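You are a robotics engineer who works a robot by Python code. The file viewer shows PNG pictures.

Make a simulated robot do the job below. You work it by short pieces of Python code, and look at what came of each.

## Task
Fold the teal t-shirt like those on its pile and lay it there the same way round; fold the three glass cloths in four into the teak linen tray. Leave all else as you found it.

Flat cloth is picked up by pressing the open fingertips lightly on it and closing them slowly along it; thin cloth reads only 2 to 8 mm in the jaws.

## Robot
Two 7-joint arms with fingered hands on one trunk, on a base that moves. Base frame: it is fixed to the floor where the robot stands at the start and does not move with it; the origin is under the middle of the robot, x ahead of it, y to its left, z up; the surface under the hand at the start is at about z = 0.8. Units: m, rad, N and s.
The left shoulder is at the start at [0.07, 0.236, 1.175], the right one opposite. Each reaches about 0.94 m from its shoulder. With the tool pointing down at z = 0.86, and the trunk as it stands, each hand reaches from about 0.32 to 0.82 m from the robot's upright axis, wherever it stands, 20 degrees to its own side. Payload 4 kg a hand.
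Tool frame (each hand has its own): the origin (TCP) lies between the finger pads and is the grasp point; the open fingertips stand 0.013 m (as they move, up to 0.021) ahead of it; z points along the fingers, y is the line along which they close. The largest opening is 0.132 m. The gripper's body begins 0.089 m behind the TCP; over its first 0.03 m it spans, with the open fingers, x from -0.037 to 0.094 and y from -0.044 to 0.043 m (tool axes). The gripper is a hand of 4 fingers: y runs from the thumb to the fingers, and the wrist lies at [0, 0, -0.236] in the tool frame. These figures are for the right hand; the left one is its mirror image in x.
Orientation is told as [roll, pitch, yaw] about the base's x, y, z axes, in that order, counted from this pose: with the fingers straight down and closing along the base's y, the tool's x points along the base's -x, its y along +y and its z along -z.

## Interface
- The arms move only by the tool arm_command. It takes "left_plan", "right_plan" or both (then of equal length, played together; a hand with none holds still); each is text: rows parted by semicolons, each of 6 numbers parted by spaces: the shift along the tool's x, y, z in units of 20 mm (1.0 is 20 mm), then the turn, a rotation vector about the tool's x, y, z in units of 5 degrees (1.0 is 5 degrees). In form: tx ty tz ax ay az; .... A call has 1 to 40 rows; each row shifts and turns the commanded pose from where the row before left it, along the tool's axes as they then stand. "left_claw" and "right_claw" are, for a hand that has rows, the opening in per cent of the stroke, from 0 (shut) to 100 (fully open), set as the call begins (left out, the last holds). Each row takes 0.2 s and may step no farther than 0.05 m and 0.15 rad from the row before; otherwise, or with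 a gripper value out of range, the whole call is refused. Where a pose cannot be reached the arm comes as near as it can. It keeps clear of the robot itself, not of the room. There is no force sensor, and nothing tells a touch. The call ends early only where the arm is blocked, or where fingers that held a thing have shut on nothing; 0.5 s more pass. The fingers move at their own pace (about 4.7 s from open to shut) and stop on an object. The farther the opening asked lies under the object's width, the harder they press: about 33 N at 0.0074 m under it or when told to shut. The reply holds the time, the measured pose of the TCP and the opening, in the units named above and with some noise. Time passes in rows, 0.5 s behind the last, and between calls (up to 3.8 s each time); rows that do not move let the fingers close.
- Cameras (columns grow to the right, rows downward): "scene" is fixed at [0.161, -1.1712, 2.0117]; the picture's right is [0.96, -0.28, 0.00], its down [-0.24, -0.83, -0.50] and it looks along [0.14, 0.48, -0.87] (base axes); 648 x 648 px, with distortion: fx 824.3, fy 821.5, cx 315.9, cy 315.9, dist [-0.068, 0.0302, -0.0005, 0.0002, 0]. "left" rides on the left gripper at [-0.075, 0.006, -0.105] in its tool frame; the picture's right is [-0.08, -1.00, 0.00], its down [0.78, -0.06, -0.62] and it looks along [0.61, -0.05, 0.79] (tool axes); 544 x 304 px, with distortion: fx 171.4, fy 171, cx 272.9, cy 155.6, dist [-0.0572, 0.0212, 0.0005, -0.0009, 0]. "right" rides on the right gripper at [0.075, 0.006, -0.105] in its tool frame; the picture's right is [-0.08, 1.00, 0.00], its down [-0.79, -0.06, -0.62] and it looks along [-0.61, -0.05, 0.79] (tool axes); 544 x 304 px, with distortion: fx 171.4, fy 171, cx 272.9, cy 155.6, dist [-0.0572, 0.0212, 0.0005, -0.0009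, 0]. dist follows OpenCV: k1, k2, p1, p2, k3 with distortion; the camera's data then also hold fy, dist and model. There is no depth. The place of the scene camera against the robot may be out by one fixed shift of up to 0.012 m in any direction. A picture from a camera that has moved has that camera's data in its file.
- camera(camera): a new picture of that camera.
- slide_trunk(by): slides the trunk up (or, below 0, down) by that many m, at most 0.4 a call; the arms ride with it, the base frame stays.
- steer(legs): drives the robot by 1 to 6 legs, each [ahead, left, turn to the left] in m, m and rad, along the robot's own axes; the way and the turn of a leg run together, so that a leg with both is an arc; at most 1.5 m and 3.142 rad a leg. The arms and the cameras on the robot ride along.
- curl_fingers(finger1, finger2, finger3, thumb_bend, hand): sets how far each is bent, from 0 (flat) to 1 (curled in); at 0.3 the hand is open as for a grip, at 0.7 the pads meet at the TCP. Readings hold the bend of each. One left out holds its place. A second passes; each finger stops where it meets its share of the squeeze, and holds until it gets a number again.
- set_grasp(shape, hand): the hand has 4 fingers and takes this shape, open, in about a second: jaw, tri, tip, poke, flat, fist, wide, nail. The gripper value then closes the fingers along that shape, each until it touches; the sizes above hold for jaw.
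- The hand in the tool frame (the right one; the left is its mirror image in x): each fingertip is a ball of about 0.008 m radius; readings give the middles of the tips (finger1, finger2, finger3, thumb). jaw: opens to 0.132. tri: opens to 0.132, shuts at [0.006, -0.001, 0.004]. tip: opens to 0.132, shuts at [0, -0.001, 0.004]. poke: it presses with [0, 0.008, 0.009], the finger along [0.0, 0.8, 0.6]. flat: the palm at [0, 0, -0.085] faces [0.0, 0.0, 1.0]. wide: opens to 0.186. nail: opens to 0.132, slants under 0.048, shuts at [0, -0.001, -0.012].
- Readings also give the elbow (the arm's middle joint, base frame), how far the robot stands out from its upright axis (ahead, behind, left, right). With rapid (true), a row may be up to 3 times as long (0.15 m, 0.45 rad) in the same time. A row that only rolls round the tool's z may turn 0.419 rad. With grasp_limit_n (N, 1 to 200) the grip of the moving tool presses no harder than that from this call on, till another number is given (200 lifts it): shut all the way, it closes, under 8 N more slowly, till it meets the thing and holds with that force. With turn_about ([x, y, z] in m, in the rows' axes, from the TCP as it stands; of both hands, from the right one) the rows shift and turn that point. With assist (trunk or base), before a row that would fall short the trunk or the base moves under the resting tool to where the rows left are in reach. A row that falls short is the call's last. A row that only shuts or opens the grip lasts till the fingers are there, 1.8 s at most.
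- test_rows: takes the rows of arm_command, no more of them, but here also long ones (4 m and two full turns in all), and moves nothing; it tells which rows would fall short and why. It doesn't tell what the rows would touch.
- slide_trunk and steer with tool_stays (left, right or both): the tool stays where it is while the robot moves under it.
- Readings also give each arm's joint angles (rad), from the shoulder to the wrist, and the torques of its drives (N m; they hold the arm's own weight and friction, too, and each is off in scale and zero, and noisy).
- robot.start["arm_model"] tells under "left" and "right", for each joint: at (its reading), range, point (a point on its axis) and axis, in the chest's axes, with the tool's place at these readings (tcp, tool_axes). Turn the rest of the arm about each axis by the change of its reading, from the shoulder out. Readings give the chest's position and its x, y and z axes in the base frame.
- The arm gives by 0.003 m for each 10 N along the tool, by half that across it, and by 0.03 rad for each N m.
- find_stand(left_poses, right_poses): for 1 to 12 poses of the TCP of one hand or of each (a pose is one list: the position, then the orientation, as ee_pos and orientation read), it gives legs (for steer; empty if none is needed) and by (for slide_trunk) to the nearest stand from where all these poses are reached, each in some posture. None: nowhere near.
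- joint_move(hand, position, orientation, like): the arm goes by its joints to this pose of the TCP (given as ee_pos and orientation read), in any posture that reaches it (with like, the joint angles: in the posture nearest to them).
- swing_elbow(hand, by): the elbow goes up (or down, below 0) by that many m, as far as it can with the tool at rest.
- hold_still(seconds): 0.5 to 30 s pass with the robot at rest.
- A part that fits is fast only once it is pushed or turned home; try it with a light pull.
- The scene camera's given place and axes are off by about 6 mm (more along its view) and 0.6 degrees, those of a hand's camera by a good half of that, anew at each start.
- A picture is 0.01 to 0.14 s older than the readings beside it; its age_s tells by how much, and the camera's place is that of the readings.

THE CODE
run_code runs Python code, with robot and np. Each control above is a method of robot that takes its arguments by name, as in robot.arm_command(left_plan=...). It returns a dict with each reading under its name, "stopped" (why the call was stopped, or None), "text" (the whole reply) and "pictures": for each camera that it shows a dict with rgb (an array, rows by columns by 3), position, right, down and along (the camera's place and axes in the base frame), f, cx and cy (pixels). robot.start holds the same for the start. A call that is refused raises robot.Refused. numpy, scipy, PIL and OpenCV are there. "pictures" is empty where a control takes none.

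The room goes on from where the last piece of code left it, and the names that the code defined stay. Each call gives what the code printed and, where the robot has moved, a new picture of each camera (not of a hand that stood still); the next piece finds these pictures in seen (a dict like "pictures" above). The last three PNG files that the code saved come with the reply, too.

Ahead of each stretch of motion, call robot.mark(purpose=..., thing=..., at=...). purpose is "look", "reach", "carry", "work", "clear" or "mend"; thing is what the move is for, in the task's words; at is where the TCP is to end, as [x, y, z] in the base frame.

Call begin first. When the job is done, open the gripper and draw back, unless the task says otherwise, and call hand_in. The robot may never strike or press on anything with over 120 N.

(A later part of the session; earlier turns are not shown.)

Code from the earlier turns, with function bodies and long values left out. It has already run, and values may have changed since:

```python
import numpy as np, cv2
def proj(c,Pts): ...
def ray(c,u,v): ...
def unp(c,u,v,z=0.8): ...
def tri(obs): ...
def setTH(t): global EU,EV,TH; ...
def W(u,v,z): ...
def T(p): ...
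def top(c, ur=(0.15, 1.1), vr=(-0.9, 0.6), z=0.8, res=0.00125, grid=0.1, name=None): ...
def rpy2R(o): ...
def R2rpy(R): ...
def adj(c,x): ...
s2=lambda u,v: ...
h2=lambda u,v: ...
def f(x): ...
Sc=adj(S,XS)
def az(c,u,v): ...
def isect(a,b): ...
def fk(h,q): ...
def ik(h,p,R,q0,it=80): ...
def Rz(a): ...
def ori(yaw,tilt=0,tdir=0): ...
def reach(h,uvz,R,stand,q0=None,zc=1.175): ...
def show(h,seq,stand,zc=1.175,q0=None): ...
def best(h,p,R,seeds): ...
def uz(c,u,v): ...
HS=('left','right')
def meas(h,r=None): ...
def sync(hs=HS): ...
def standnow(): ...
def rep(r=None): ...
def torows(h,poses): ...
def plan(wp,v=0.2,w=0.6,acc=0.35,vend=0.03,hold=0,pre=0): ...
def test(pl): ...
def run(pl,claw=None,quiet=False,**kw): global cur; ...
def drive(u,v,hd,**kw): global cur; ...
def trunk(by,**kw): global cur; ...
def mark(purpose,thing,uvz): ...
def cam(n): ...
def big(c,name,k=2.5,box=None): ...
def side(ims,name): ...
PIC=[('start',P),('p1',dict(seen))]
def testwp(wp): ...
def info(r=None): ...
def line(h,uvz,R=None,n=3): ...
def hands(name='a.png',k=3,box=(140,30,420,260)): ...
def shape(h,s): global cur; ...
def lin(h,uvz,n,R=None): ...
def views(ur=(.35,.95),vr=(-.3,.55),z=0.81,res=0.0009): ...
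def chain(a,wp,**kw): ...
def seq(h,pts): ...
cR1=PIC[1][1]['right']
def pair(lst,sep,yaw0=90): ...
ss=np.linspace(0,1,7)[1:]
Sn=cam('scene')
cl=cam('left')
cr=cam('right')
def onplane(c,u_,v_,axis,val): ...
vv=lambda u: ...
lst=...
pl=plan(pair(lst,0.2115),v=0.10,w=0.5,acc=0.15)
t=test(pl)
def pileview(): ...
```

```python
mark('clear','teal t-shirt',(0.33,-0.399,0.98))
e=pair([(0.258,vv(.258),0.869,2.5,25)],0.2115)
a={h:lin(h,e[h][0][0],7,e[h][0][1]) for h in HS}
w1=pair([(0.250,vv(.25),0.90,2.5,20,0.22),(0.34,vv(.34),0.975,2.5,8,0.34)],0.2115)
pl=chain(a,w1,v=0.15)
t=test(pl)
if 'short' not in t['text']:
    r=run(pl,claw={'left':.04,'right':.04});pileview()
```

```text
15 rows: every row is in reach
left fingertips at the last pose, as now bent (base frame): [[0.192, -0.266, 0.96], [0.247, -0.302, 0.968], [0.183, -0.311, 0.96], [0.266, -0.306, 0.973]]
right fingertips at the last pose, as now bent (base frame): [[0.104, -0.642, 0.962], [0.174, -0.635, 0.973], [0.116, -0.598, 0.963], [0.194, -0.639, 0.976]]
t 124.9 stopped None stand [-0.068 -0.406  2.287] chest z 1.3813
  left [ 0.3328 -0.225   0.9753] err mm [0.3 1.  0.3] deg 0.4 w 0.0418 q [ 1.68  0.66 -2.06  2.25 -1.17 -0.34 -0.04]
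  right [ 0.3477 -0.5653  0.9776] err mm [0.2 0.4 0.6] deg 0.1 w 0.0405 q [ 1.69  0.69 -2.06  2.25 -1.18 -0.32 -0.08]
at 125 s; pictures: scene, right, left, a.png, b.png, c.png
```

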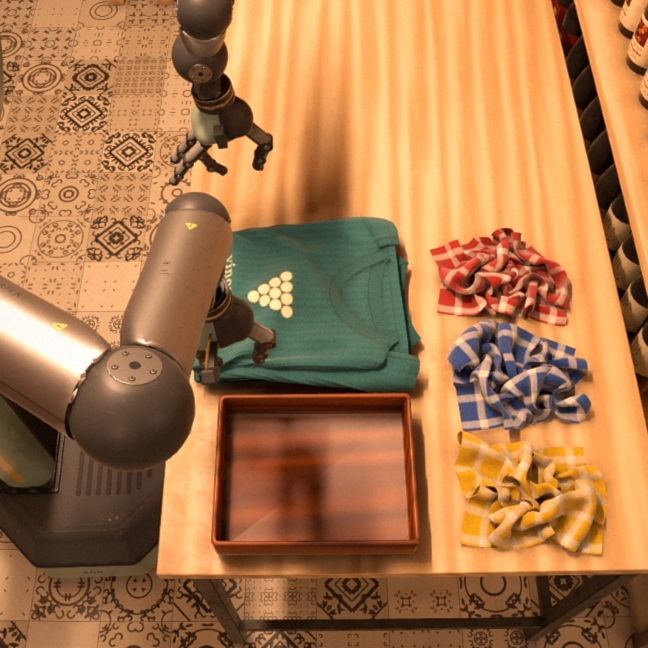

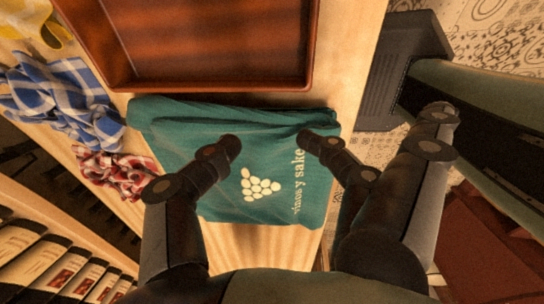

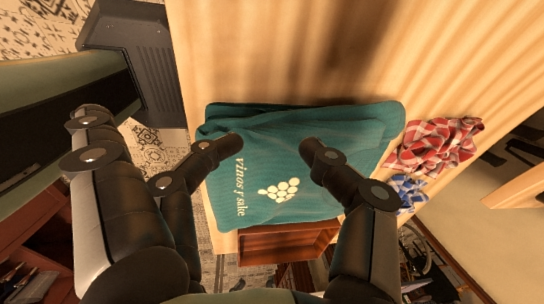

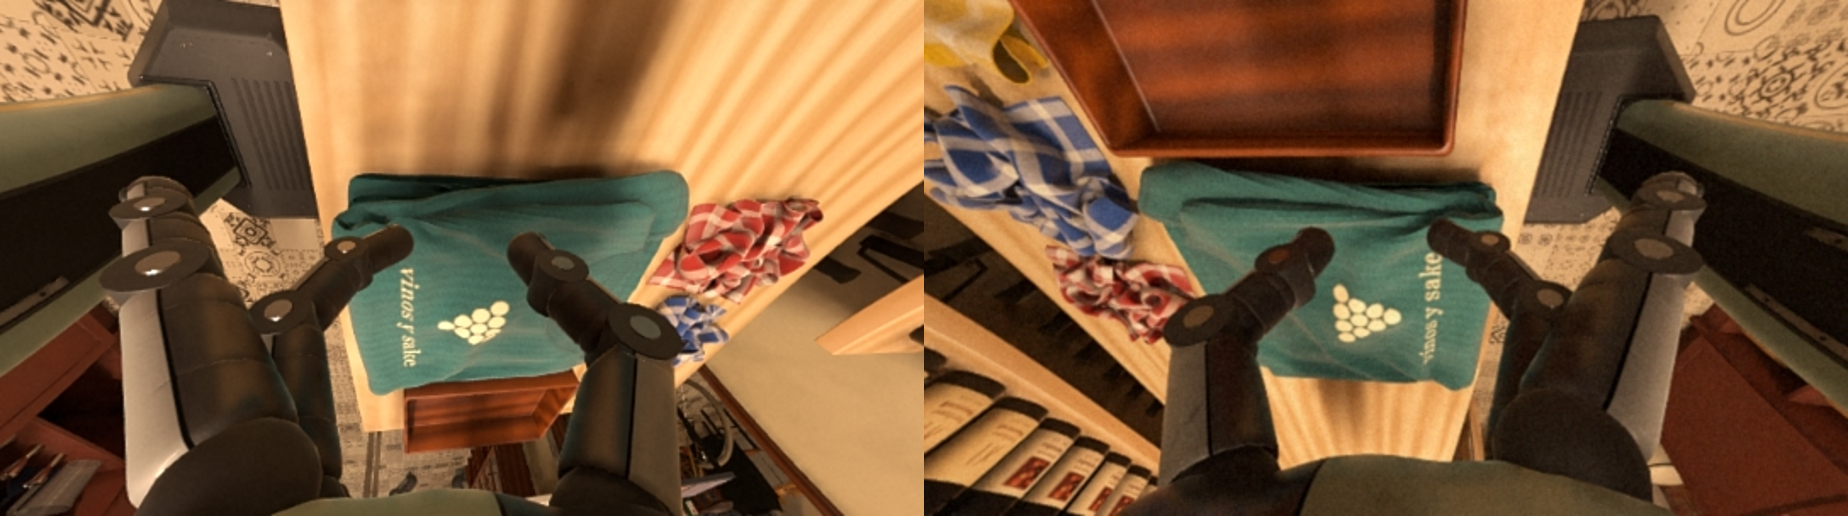

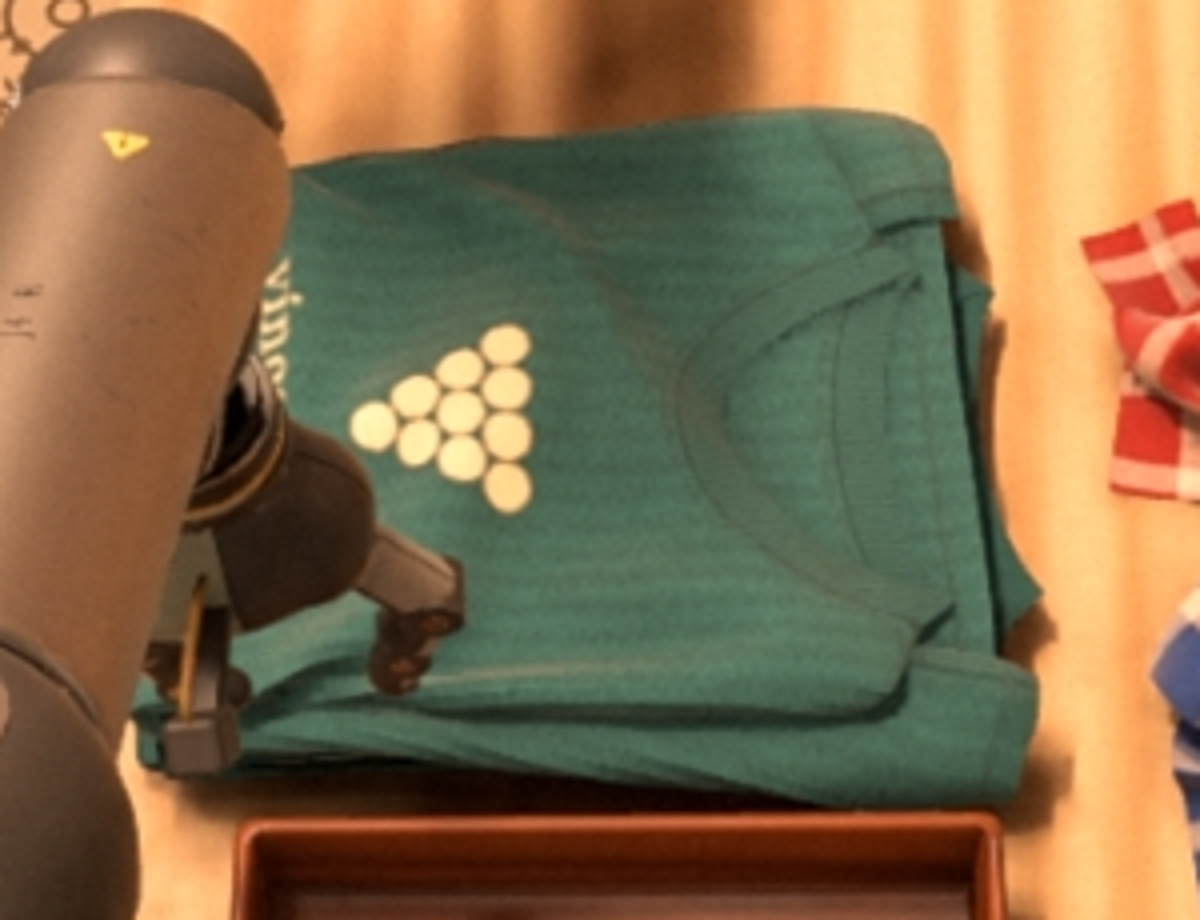

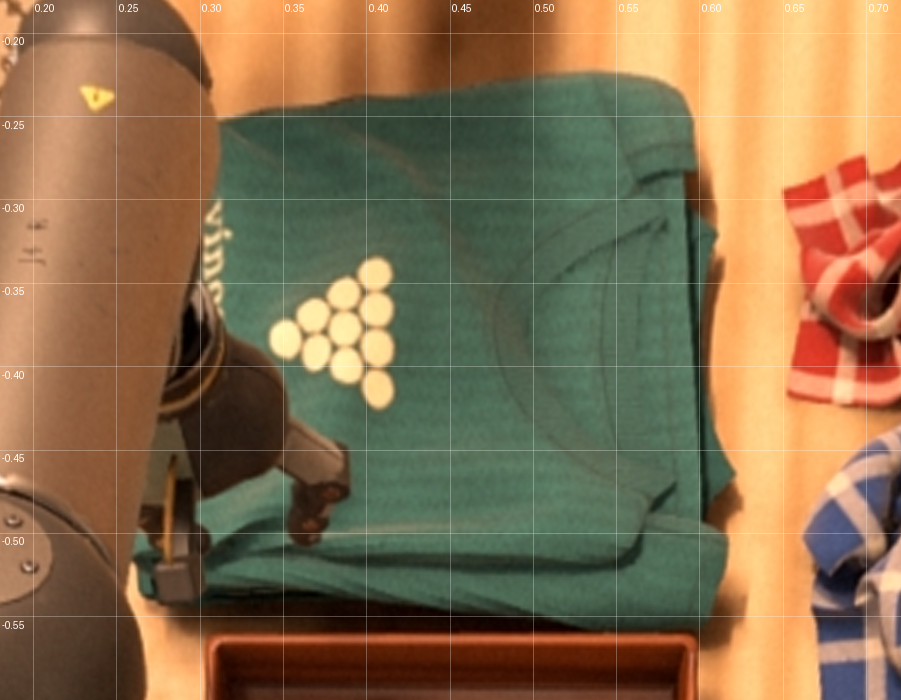

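```python
Sn=cam('scene');cl=cam('left');cr=cam('right')
side([top(c,ur=(.2,.7),vr=(-.62,-.18),z=.845,res=.0006,grid=.05) for c in (cl,cr)],'c.png')
big(cl,'a.png',6,(185,85,425,245));big(cr,'b.png',6,(115,80,355,235))
for a,b in [((160+510/4,190+345/4),(295.5,181.5))]:
    print(T(tri([(Sn,*a),(cl,*b)])[0]))
```

```text
[ 0.40709723 -0.36745588  0.87871578]
at 125 s; pictures: c.png, a.png, b.png
```

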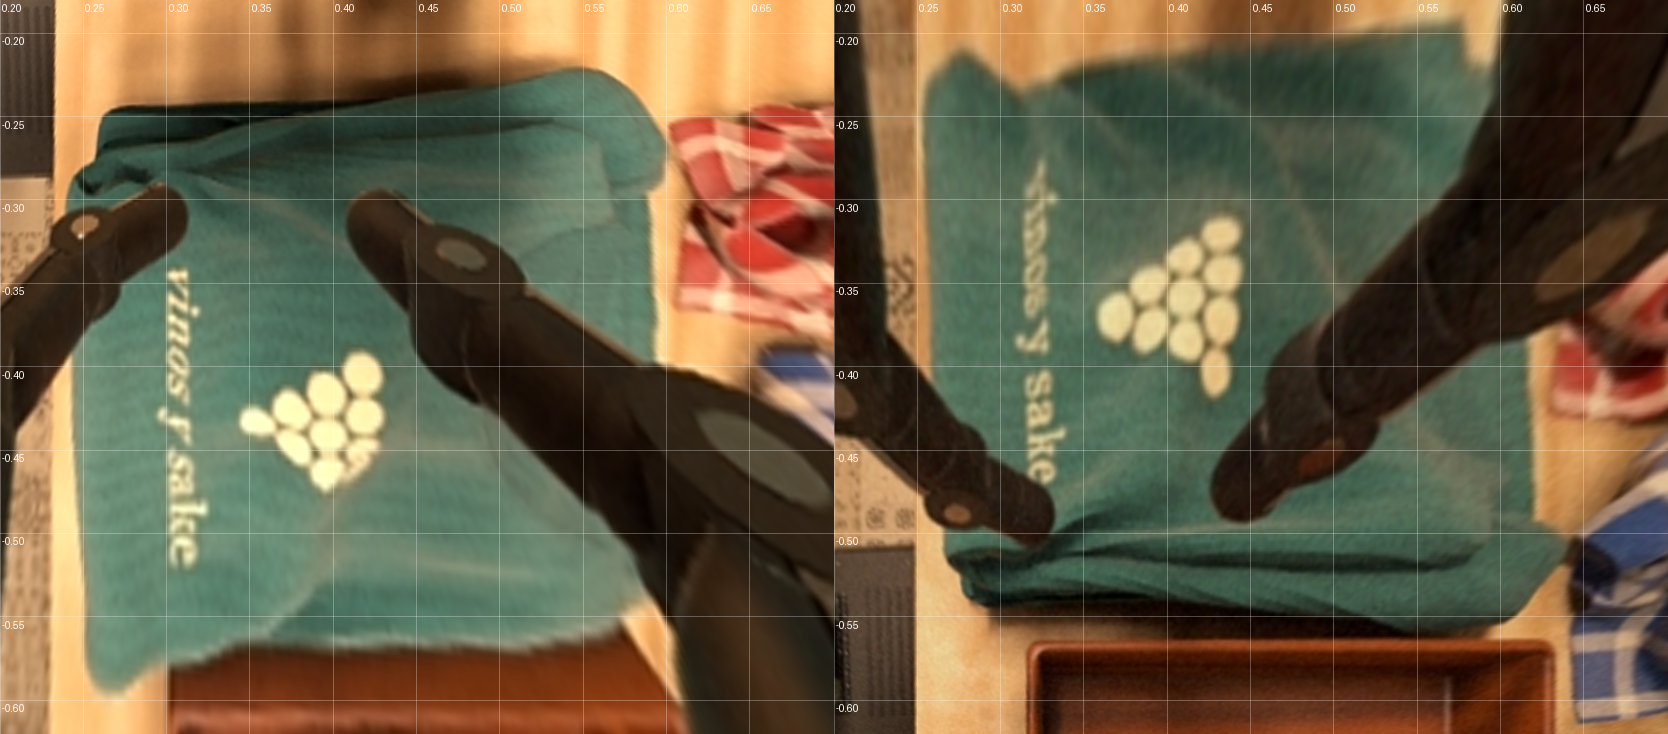

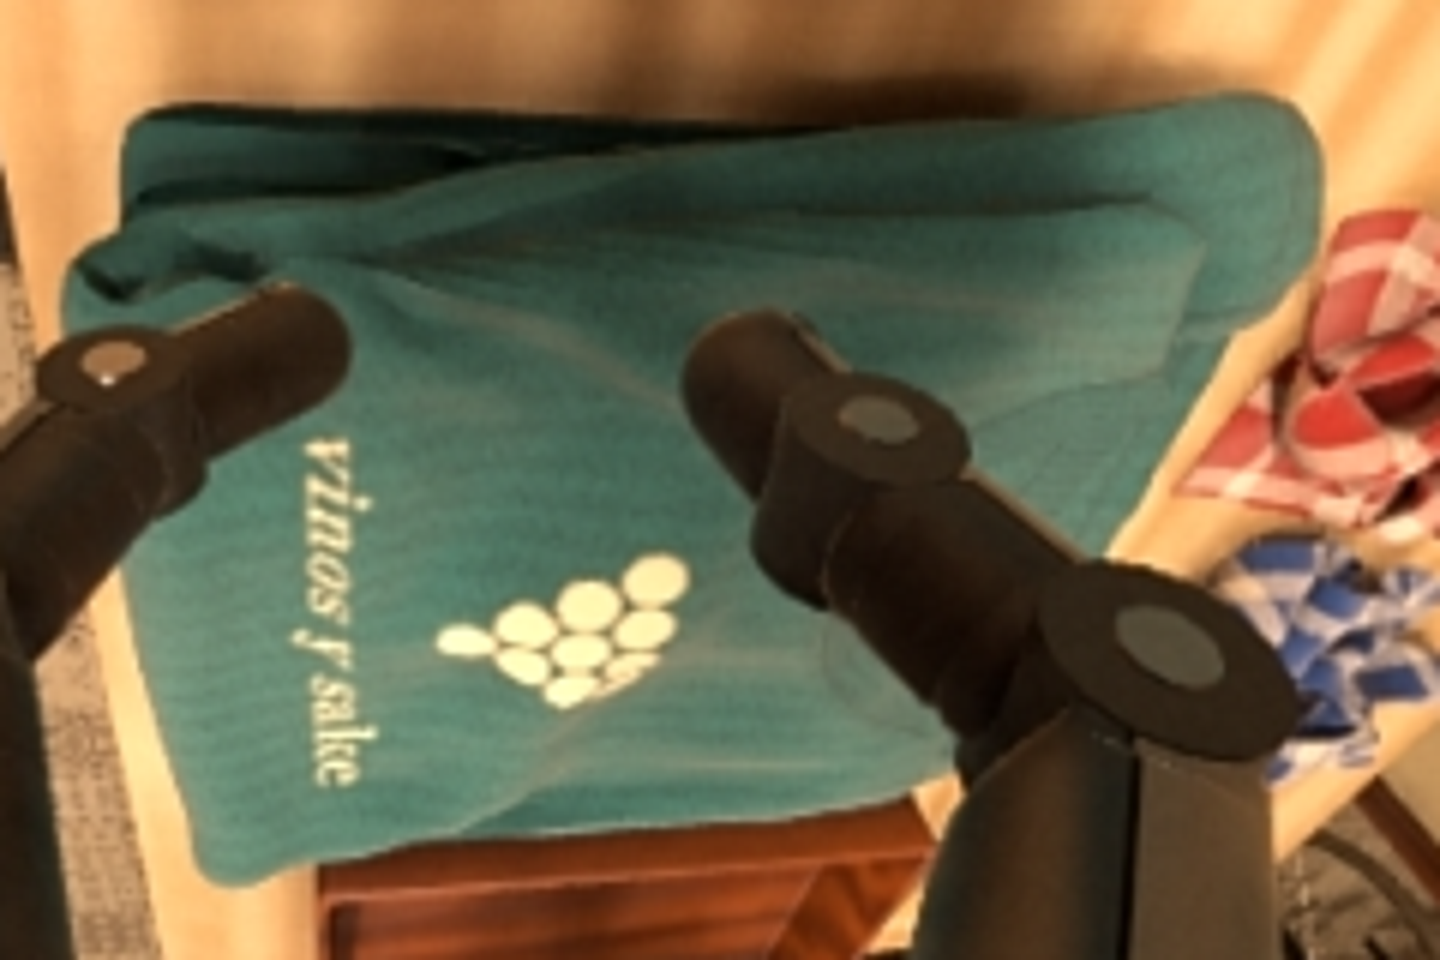

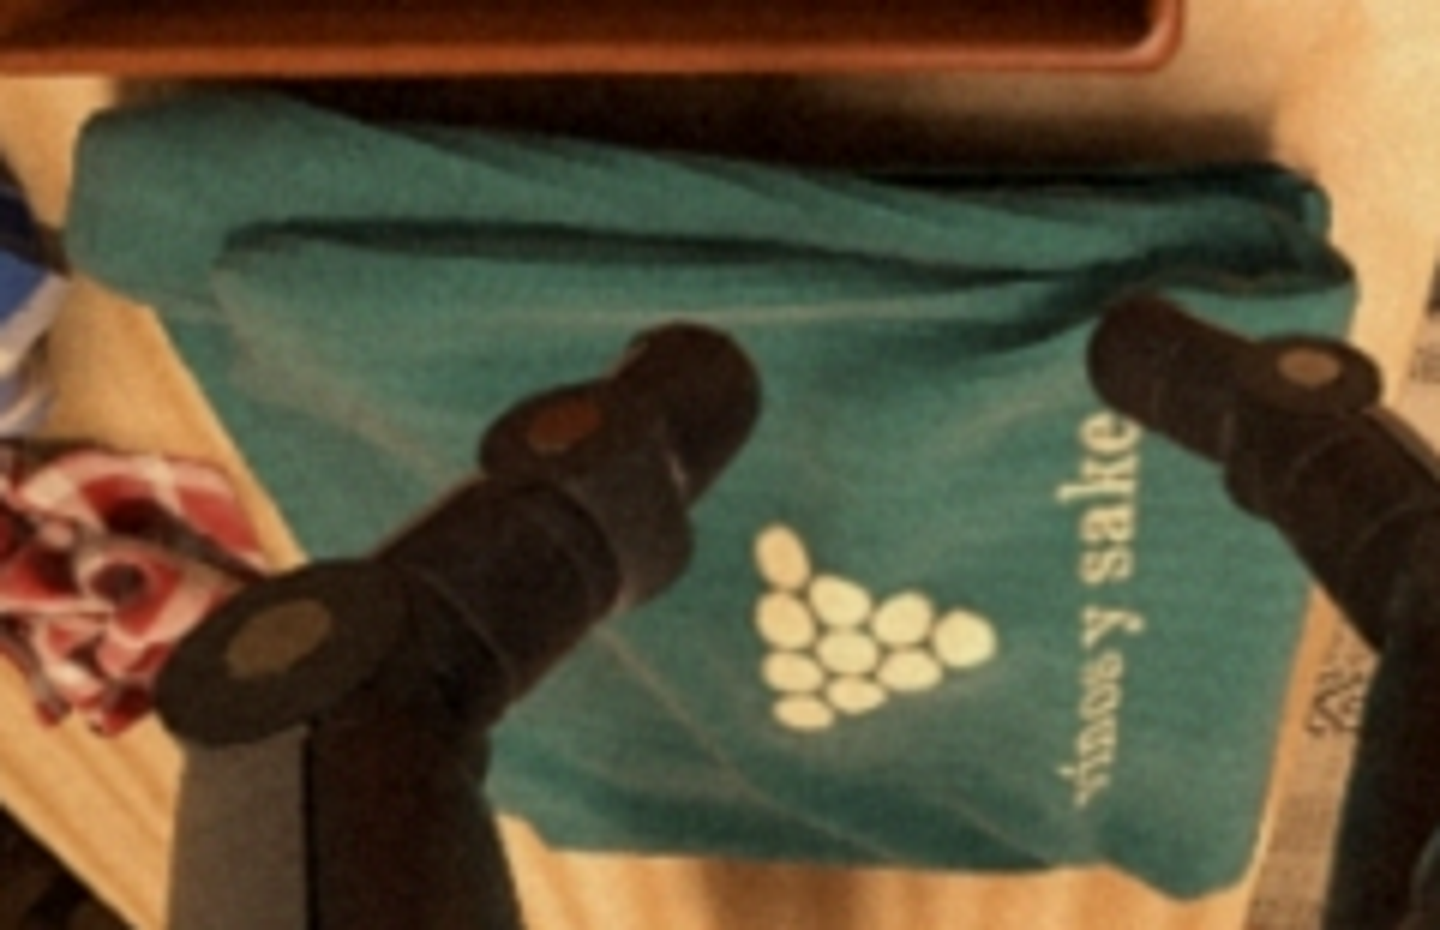

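```python
sS=lambda x,y:(160+(x+.5)/4-.5,190+(y+.5)/4-.5)
sL=lambda x,y:(185+(x+.5)/6-.5,85+(y+.5)/6-.5)
sR=lambda x,y:(115+(x+.5)/6-.5,80+(y+.5)/6-.5)
for nm,a,b,c in [('dot tl',(505,345),(655,580),(805,713)),('dot apex',(373,425),(463,640),(965,638)),('dot mid',(460,412),(580,650),(848,652)),('dot r',(508,487),None,(782,558)),('L shoulder',(815,115),(1155,205),None),('R shoulder',(895,695),None,(228,245)),('R hem corner',(1022,790),None,(85,120)),('L hem in',(958,218),(1240,328),None)]:
    o=[(Sn,*sS(*a))]+([(cl,*sL(*b))] if b else [])+([(cr,*sR(*c))] if c else [])
    p,res=tri(o);print(nm,T(p).round(3),np.round(res,3))
for nm,b,c in [('v',(325,450),(1085,795)),('e',(338,772),(1118,435)),('y',(335,635),(1125,625))]:
    p,res=tri([(cl,*sL(*b)),(cr,*sR(*c))]);print(nm,T(p).round(3),np.round(res,3))
```

```text
dot tl [ 0.408 -0.368  0.88 ] [0.002 0.006 0.008]
dot apex [ 0.355 -0.401  0.872] [0.002 0.007 0.009]
dot mid [ 0.391 -0.4    0.879] [0.002 0.007 0.008]
dot r [ 0.411 -0.439  0.884] [0.003 0.003]
L shoulder [ 0.531 -0.245  0.859] [0.009 0.009]
R shoulder [ 0.558 -0.523  0.867] [0.002 0.002]
R hem corner [ 0.607 -0.551  0.844] [0. 0.]
L hem in [ 0.593 -0.29   0.848] [0.006 0.006]
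v [ 0.315 -0.323  0.871] [0.009 0.009]
e [ 0.316 -0.478  0.866] [0.006 0.006]
y [ 0.312 -0.405  0.864] [0.003 0.003]
at 125 s; pictures: none, as the robot has not moved
```

```python
mark('mend','teal t-shirt',(0.606,-0.535,0.89))
r=drive(0.125,-0.385,0)
Rt=ori(90,24,180)
pl=plan({'left':[((.575,-.235,.925),ori(90,12,180)),((.588,-.245,.895),Rt)],'right':[((.59,-.545,.925),ori(90,12,180)),((.606,-.533,.895),Rt)]},v=0.15)
t=test(pl)
if 'short' not in t['text']:
    r=run(pl,claw={'left':.024,'right':.024});pileview()
    side([top(cam(h),ur=(.4,.95),vr=(-.65,-.18),z=.85,res=.0006,grid=.05) for h in HS],'b.png')
```

```text
t 127.2 stopped None stand [ 0.117 -0.387 -0.177] chest z 1.3812
  left [ 0.5292 -0.2218  0.9747] err mm [0. 0. 0.] deg 0.0 w 0.0418 q [ 1.67  0.66 -2.06  2.25 -1.17 -0.34 -0.04]
  right [ 0.5304 -0.5623  0.9774] err mm [0. 0. 0.] deg 0.0 w 0.0405 q [ 1.68  0.69 -2.06  2.25 -1.18 -0.33 -0.08]
7 rows: every row is in reach
left fingertips at the last pose, as now bent (base frame): [[0.423, -0.346, 0.947], [0.476, -0.385, 0.902], [0.412, -0.391, 0.948], [0.528, -0.399, 0.88]]
right fingertips at the last pose, as now bent (base frame): [[0.351, -0.673, 0.948], [0.416, -0.666, 0.902], [0.364, -0.628, 0.947], [0.468, -0.681, 0.879]]
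t 129.1 stopped None stand [ 0.117 -0.387 -0.177] chest z 1.3813
  left [ 0.588  -0.245   0.8948] err mm [ 0.   0.  -0.2] deg 0.2 w 0.024 q [ 1.48  0.3  -2.09  1.3  -1.24  0.41 -0.58]
  right [ 0.6059 -0.5324  0.895 ] err mm [-0.1  0.6  0. ] deg 0.1 w 0.0243 q [ 1.48  0.26 -2.11  1.2  -1.26  0.45 -0.65]
at 129 s; pictures: scene, right, left, a.png, c.png, b.png
```

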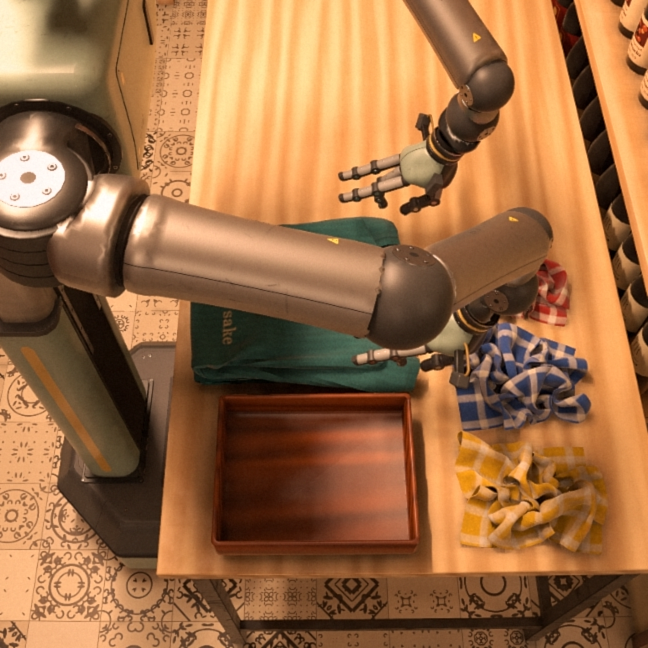

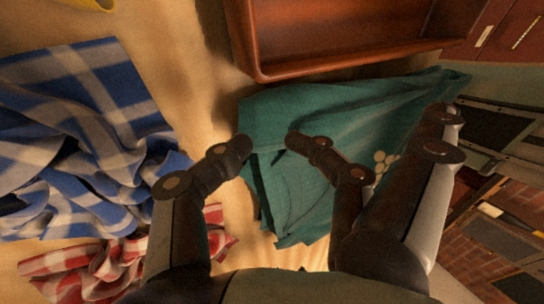

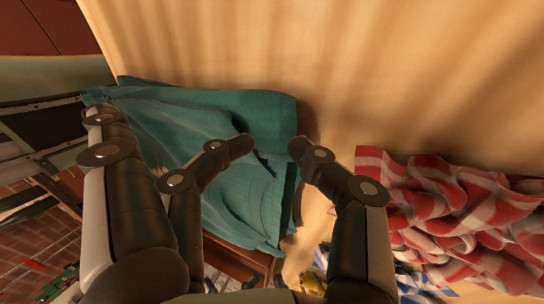

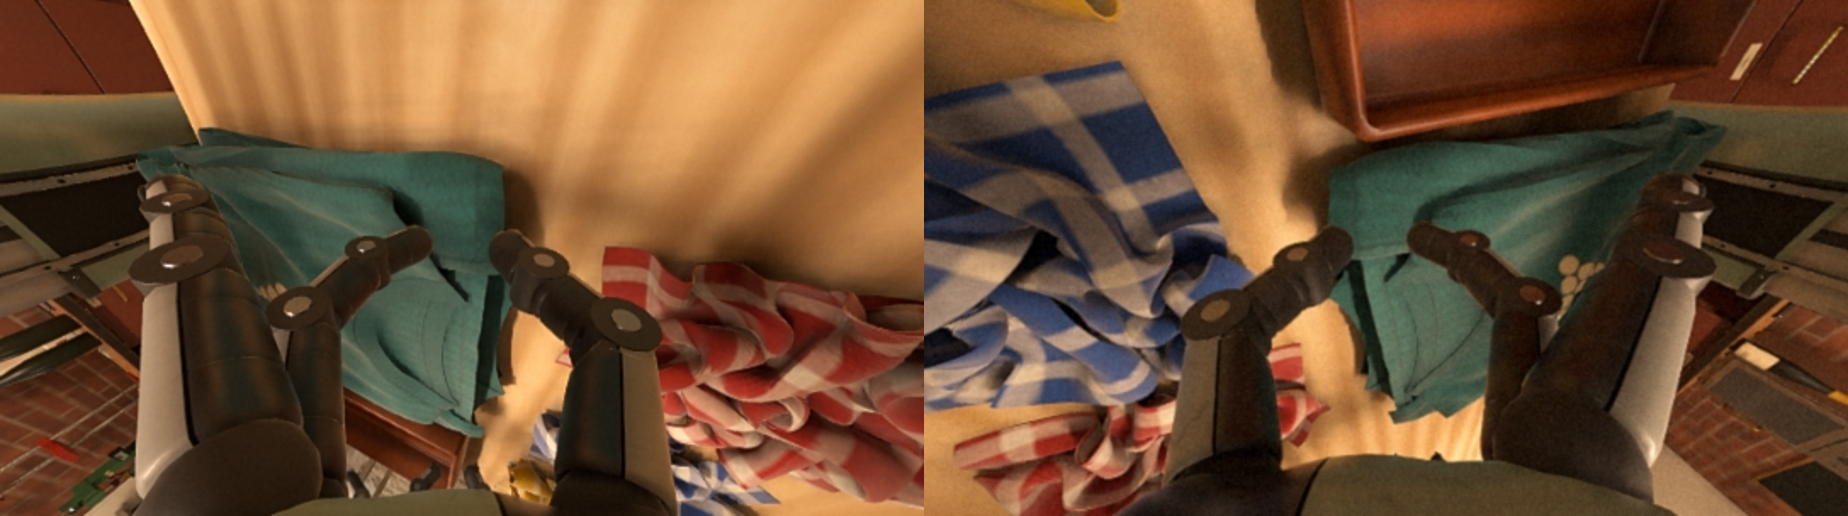

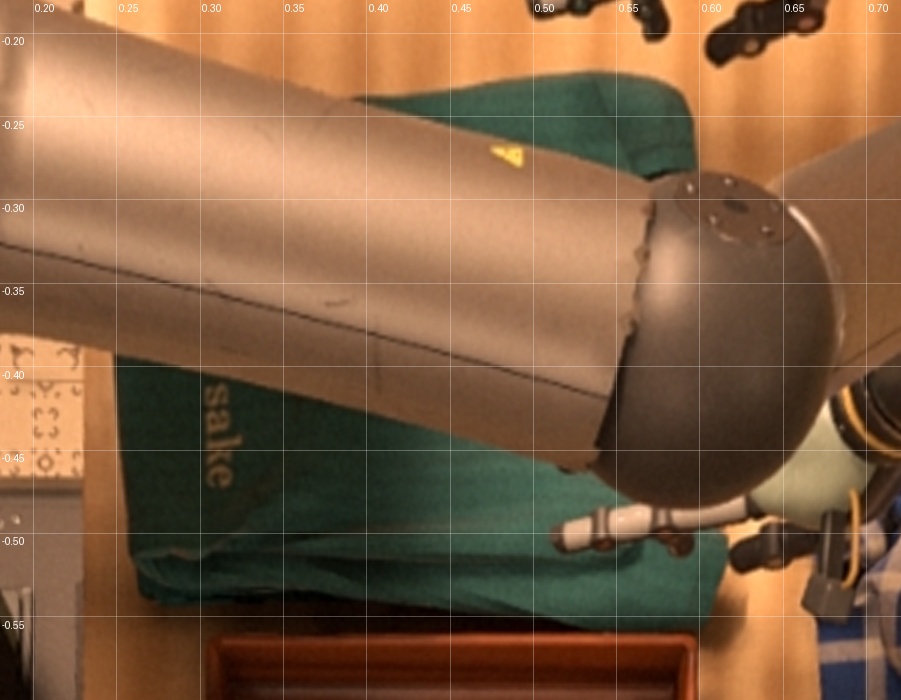

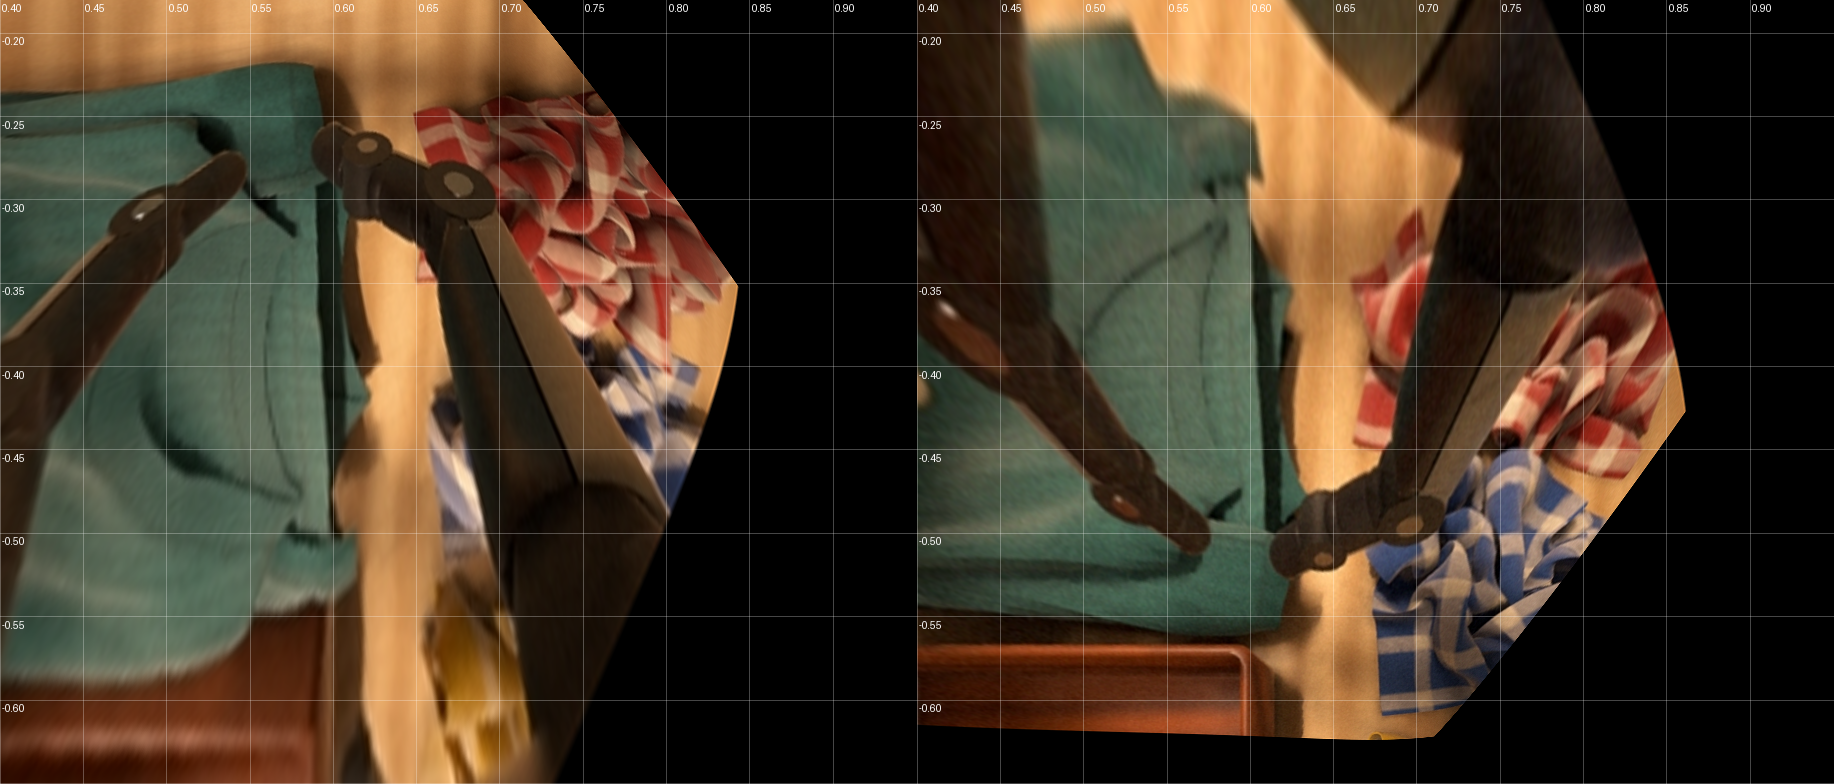

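```python
mark('mend','teal t-shirt',(0.607,-0.535,0.853))
pl=plan({'left':[((.584,-.241,.852),Rt)],'right':[((.612,-.535,.853),Rt)]},v=0.08,vend=0.02)
r=run(pl);hands('a.png')
r=run({'left':lin('left',(.578,-.241,.852),6),'right':lin('right',(.606,-.535,.853),6)},claw={'left':0,'right':0});hands('b.png');info()
```

```text
t 130.3 stopped None stand [ 0.117 -0.387 -0.177] chest z 1.3813
  left [ 0.5843 -0.2409  0.8522] err mm [0.3 0.1 0.2] deg 0.2 w 0.024 q [ 1.4   0.27 -2.12  1.21 -1.19  0.39 -0.62]
  right [ 0.6129 -0.5347  0.853 ] err mm [0.9 0.3 0. ] deg 0.2 w 0.0243 q [ 1.4   0.19 -2.16  1.04 -1.21  0.47 -0.71]
t 133.9 stopped None stand [ 0.117 -0.387 -0.177] chest z 1.3813
  left [ 0.5786 -0.2405  0.8518] err mm [ 0.6  0.5 -0.2] deg 0.1 w 0.0 q [ 1.4   0.29 -2.12  1.24 -1.18  0.37 -0.6 ]
  right [ 0.6059 -0.5349  0.8532] err mm [-0.1  0.1  0.2] deg 0.2 w 0.0 q [ 1.4   0.21 -2.14  1.08 -1.21  0.45 -0.69]
left bend [0.23, 0.7, 0.15, 0.7] tips(tool) [[-0.0228, 0.0806, 0.0033], [-0.0005, 0.0069, 0.0064], [0.0225, 0.0876, -0.0012], [0.0004, -0.004, 0.0023]] 
   tips(uvz) [[0.5036, -0.2177, 0.8815], [0.5697, -0.24, 0.8488], [0.4991, -0.263, 0.8886], [0.5813, -0.2409, 0.8481]] 
   tq [21.0, -0.59, 6.02, -1.63, -0.36, 0.47, -0.12]
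right bend [0.26, 0.7, 0.18, 0.7] tips(tool) [[0.0228, 0.0785, 0.0033], [-0.0005, 0.0064, 0.0065], [-0.0238, 0.0843, 0.0015], [0.0, -0.0025, 0.0034]] 
   tips(uvz) [[0.5328, -0.5575, 0.8821], [0.5974, -0.5344, 0.8499], [0.5284, -0.5109, 0.8862], [0.6068, -0.5349, 0.8491]] 
   tq [17.62, -1.33, 5.91, -1.45, -0.71, 0.13, -0.06]
at 134 s; pictures: scene, right, left, a.png, b.png
```

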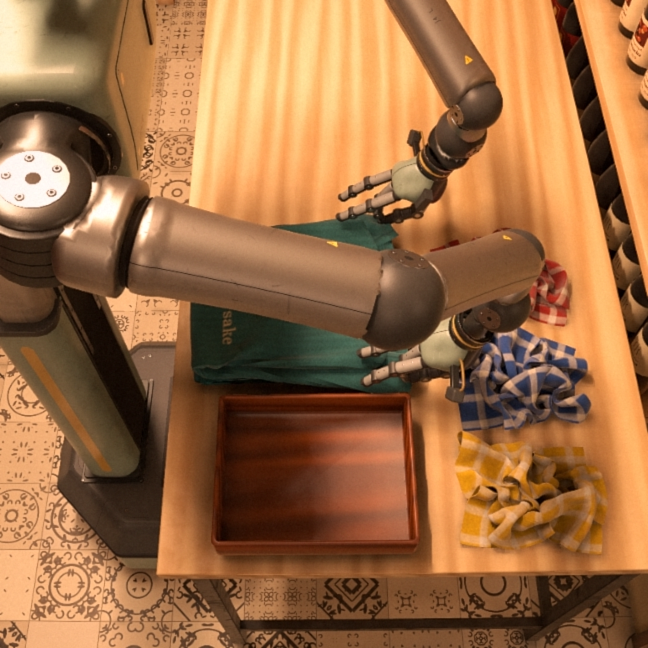

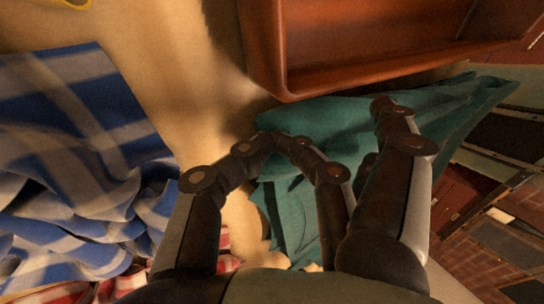

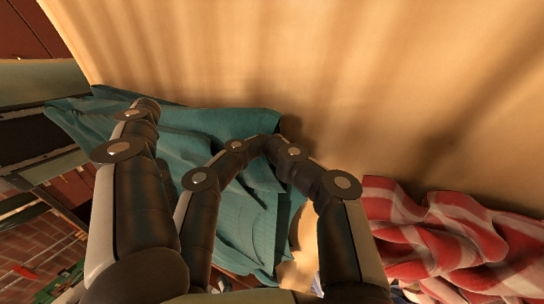

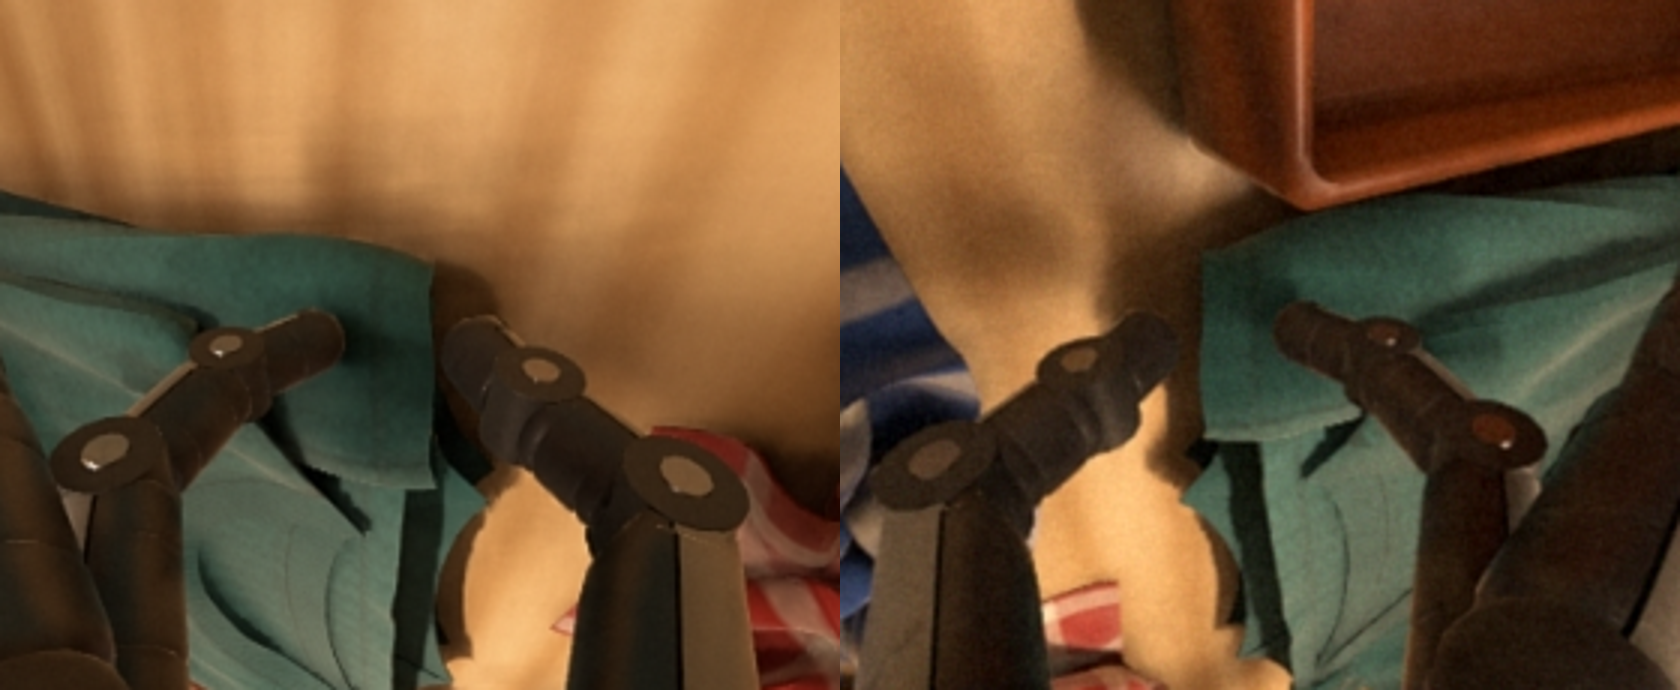

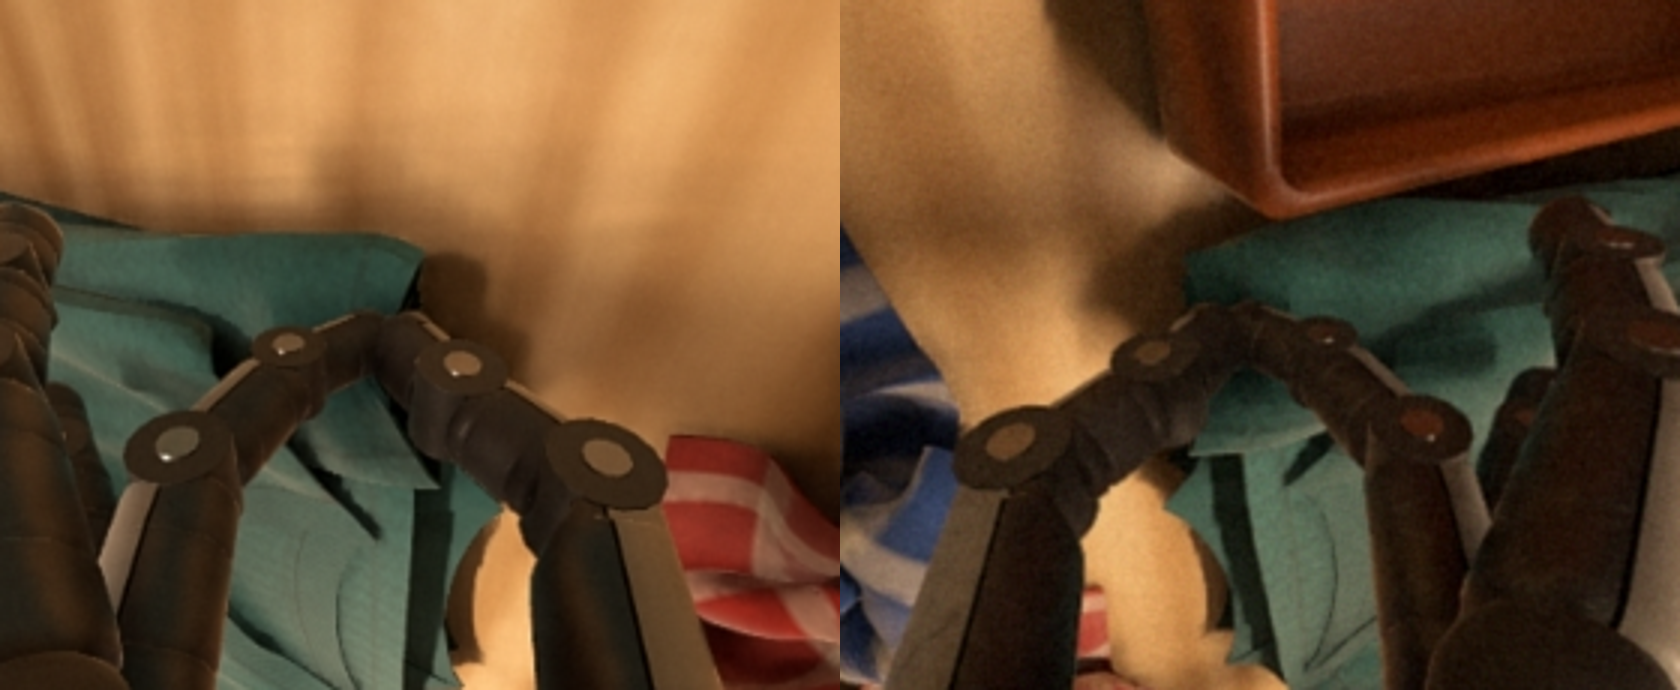

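```python
mark('mend','teal t-shirt',(0.604,-0.495,0.853))
r=run({'left':lin('left',(.577,-.283,.851),6),'right':lin('right',(.603,-.493,.852),6)});hands('a.png')
side([top(cam(h),ur=(.35,.75),vr=(-.62,-.18),z=.85,res=.0006,grid=.05) for h in HS],'b.png')
```

```text
t 135.5 stopped None stand [ 0.117 -0.387 -0.177] chest z 1.3814
  left [ 0.5778 -0.2825  0.8545] err mm [0.8 0.5 3.5] deg 0.2 w 0.0 q [ 1.39  0.19 -2.09  1.19 -1.2   0.39 -0.56]
  right [ 0.6068 -0.498   0.8581] err mm [ 3.8 -5.   6.1] deg 0.5 w 0.0 q [ 1.39  0.13 -2.13  1.03 -1.23  0.46 -0.65]
at 136 s; pictures: scene, right, left, a.png, b.png
```

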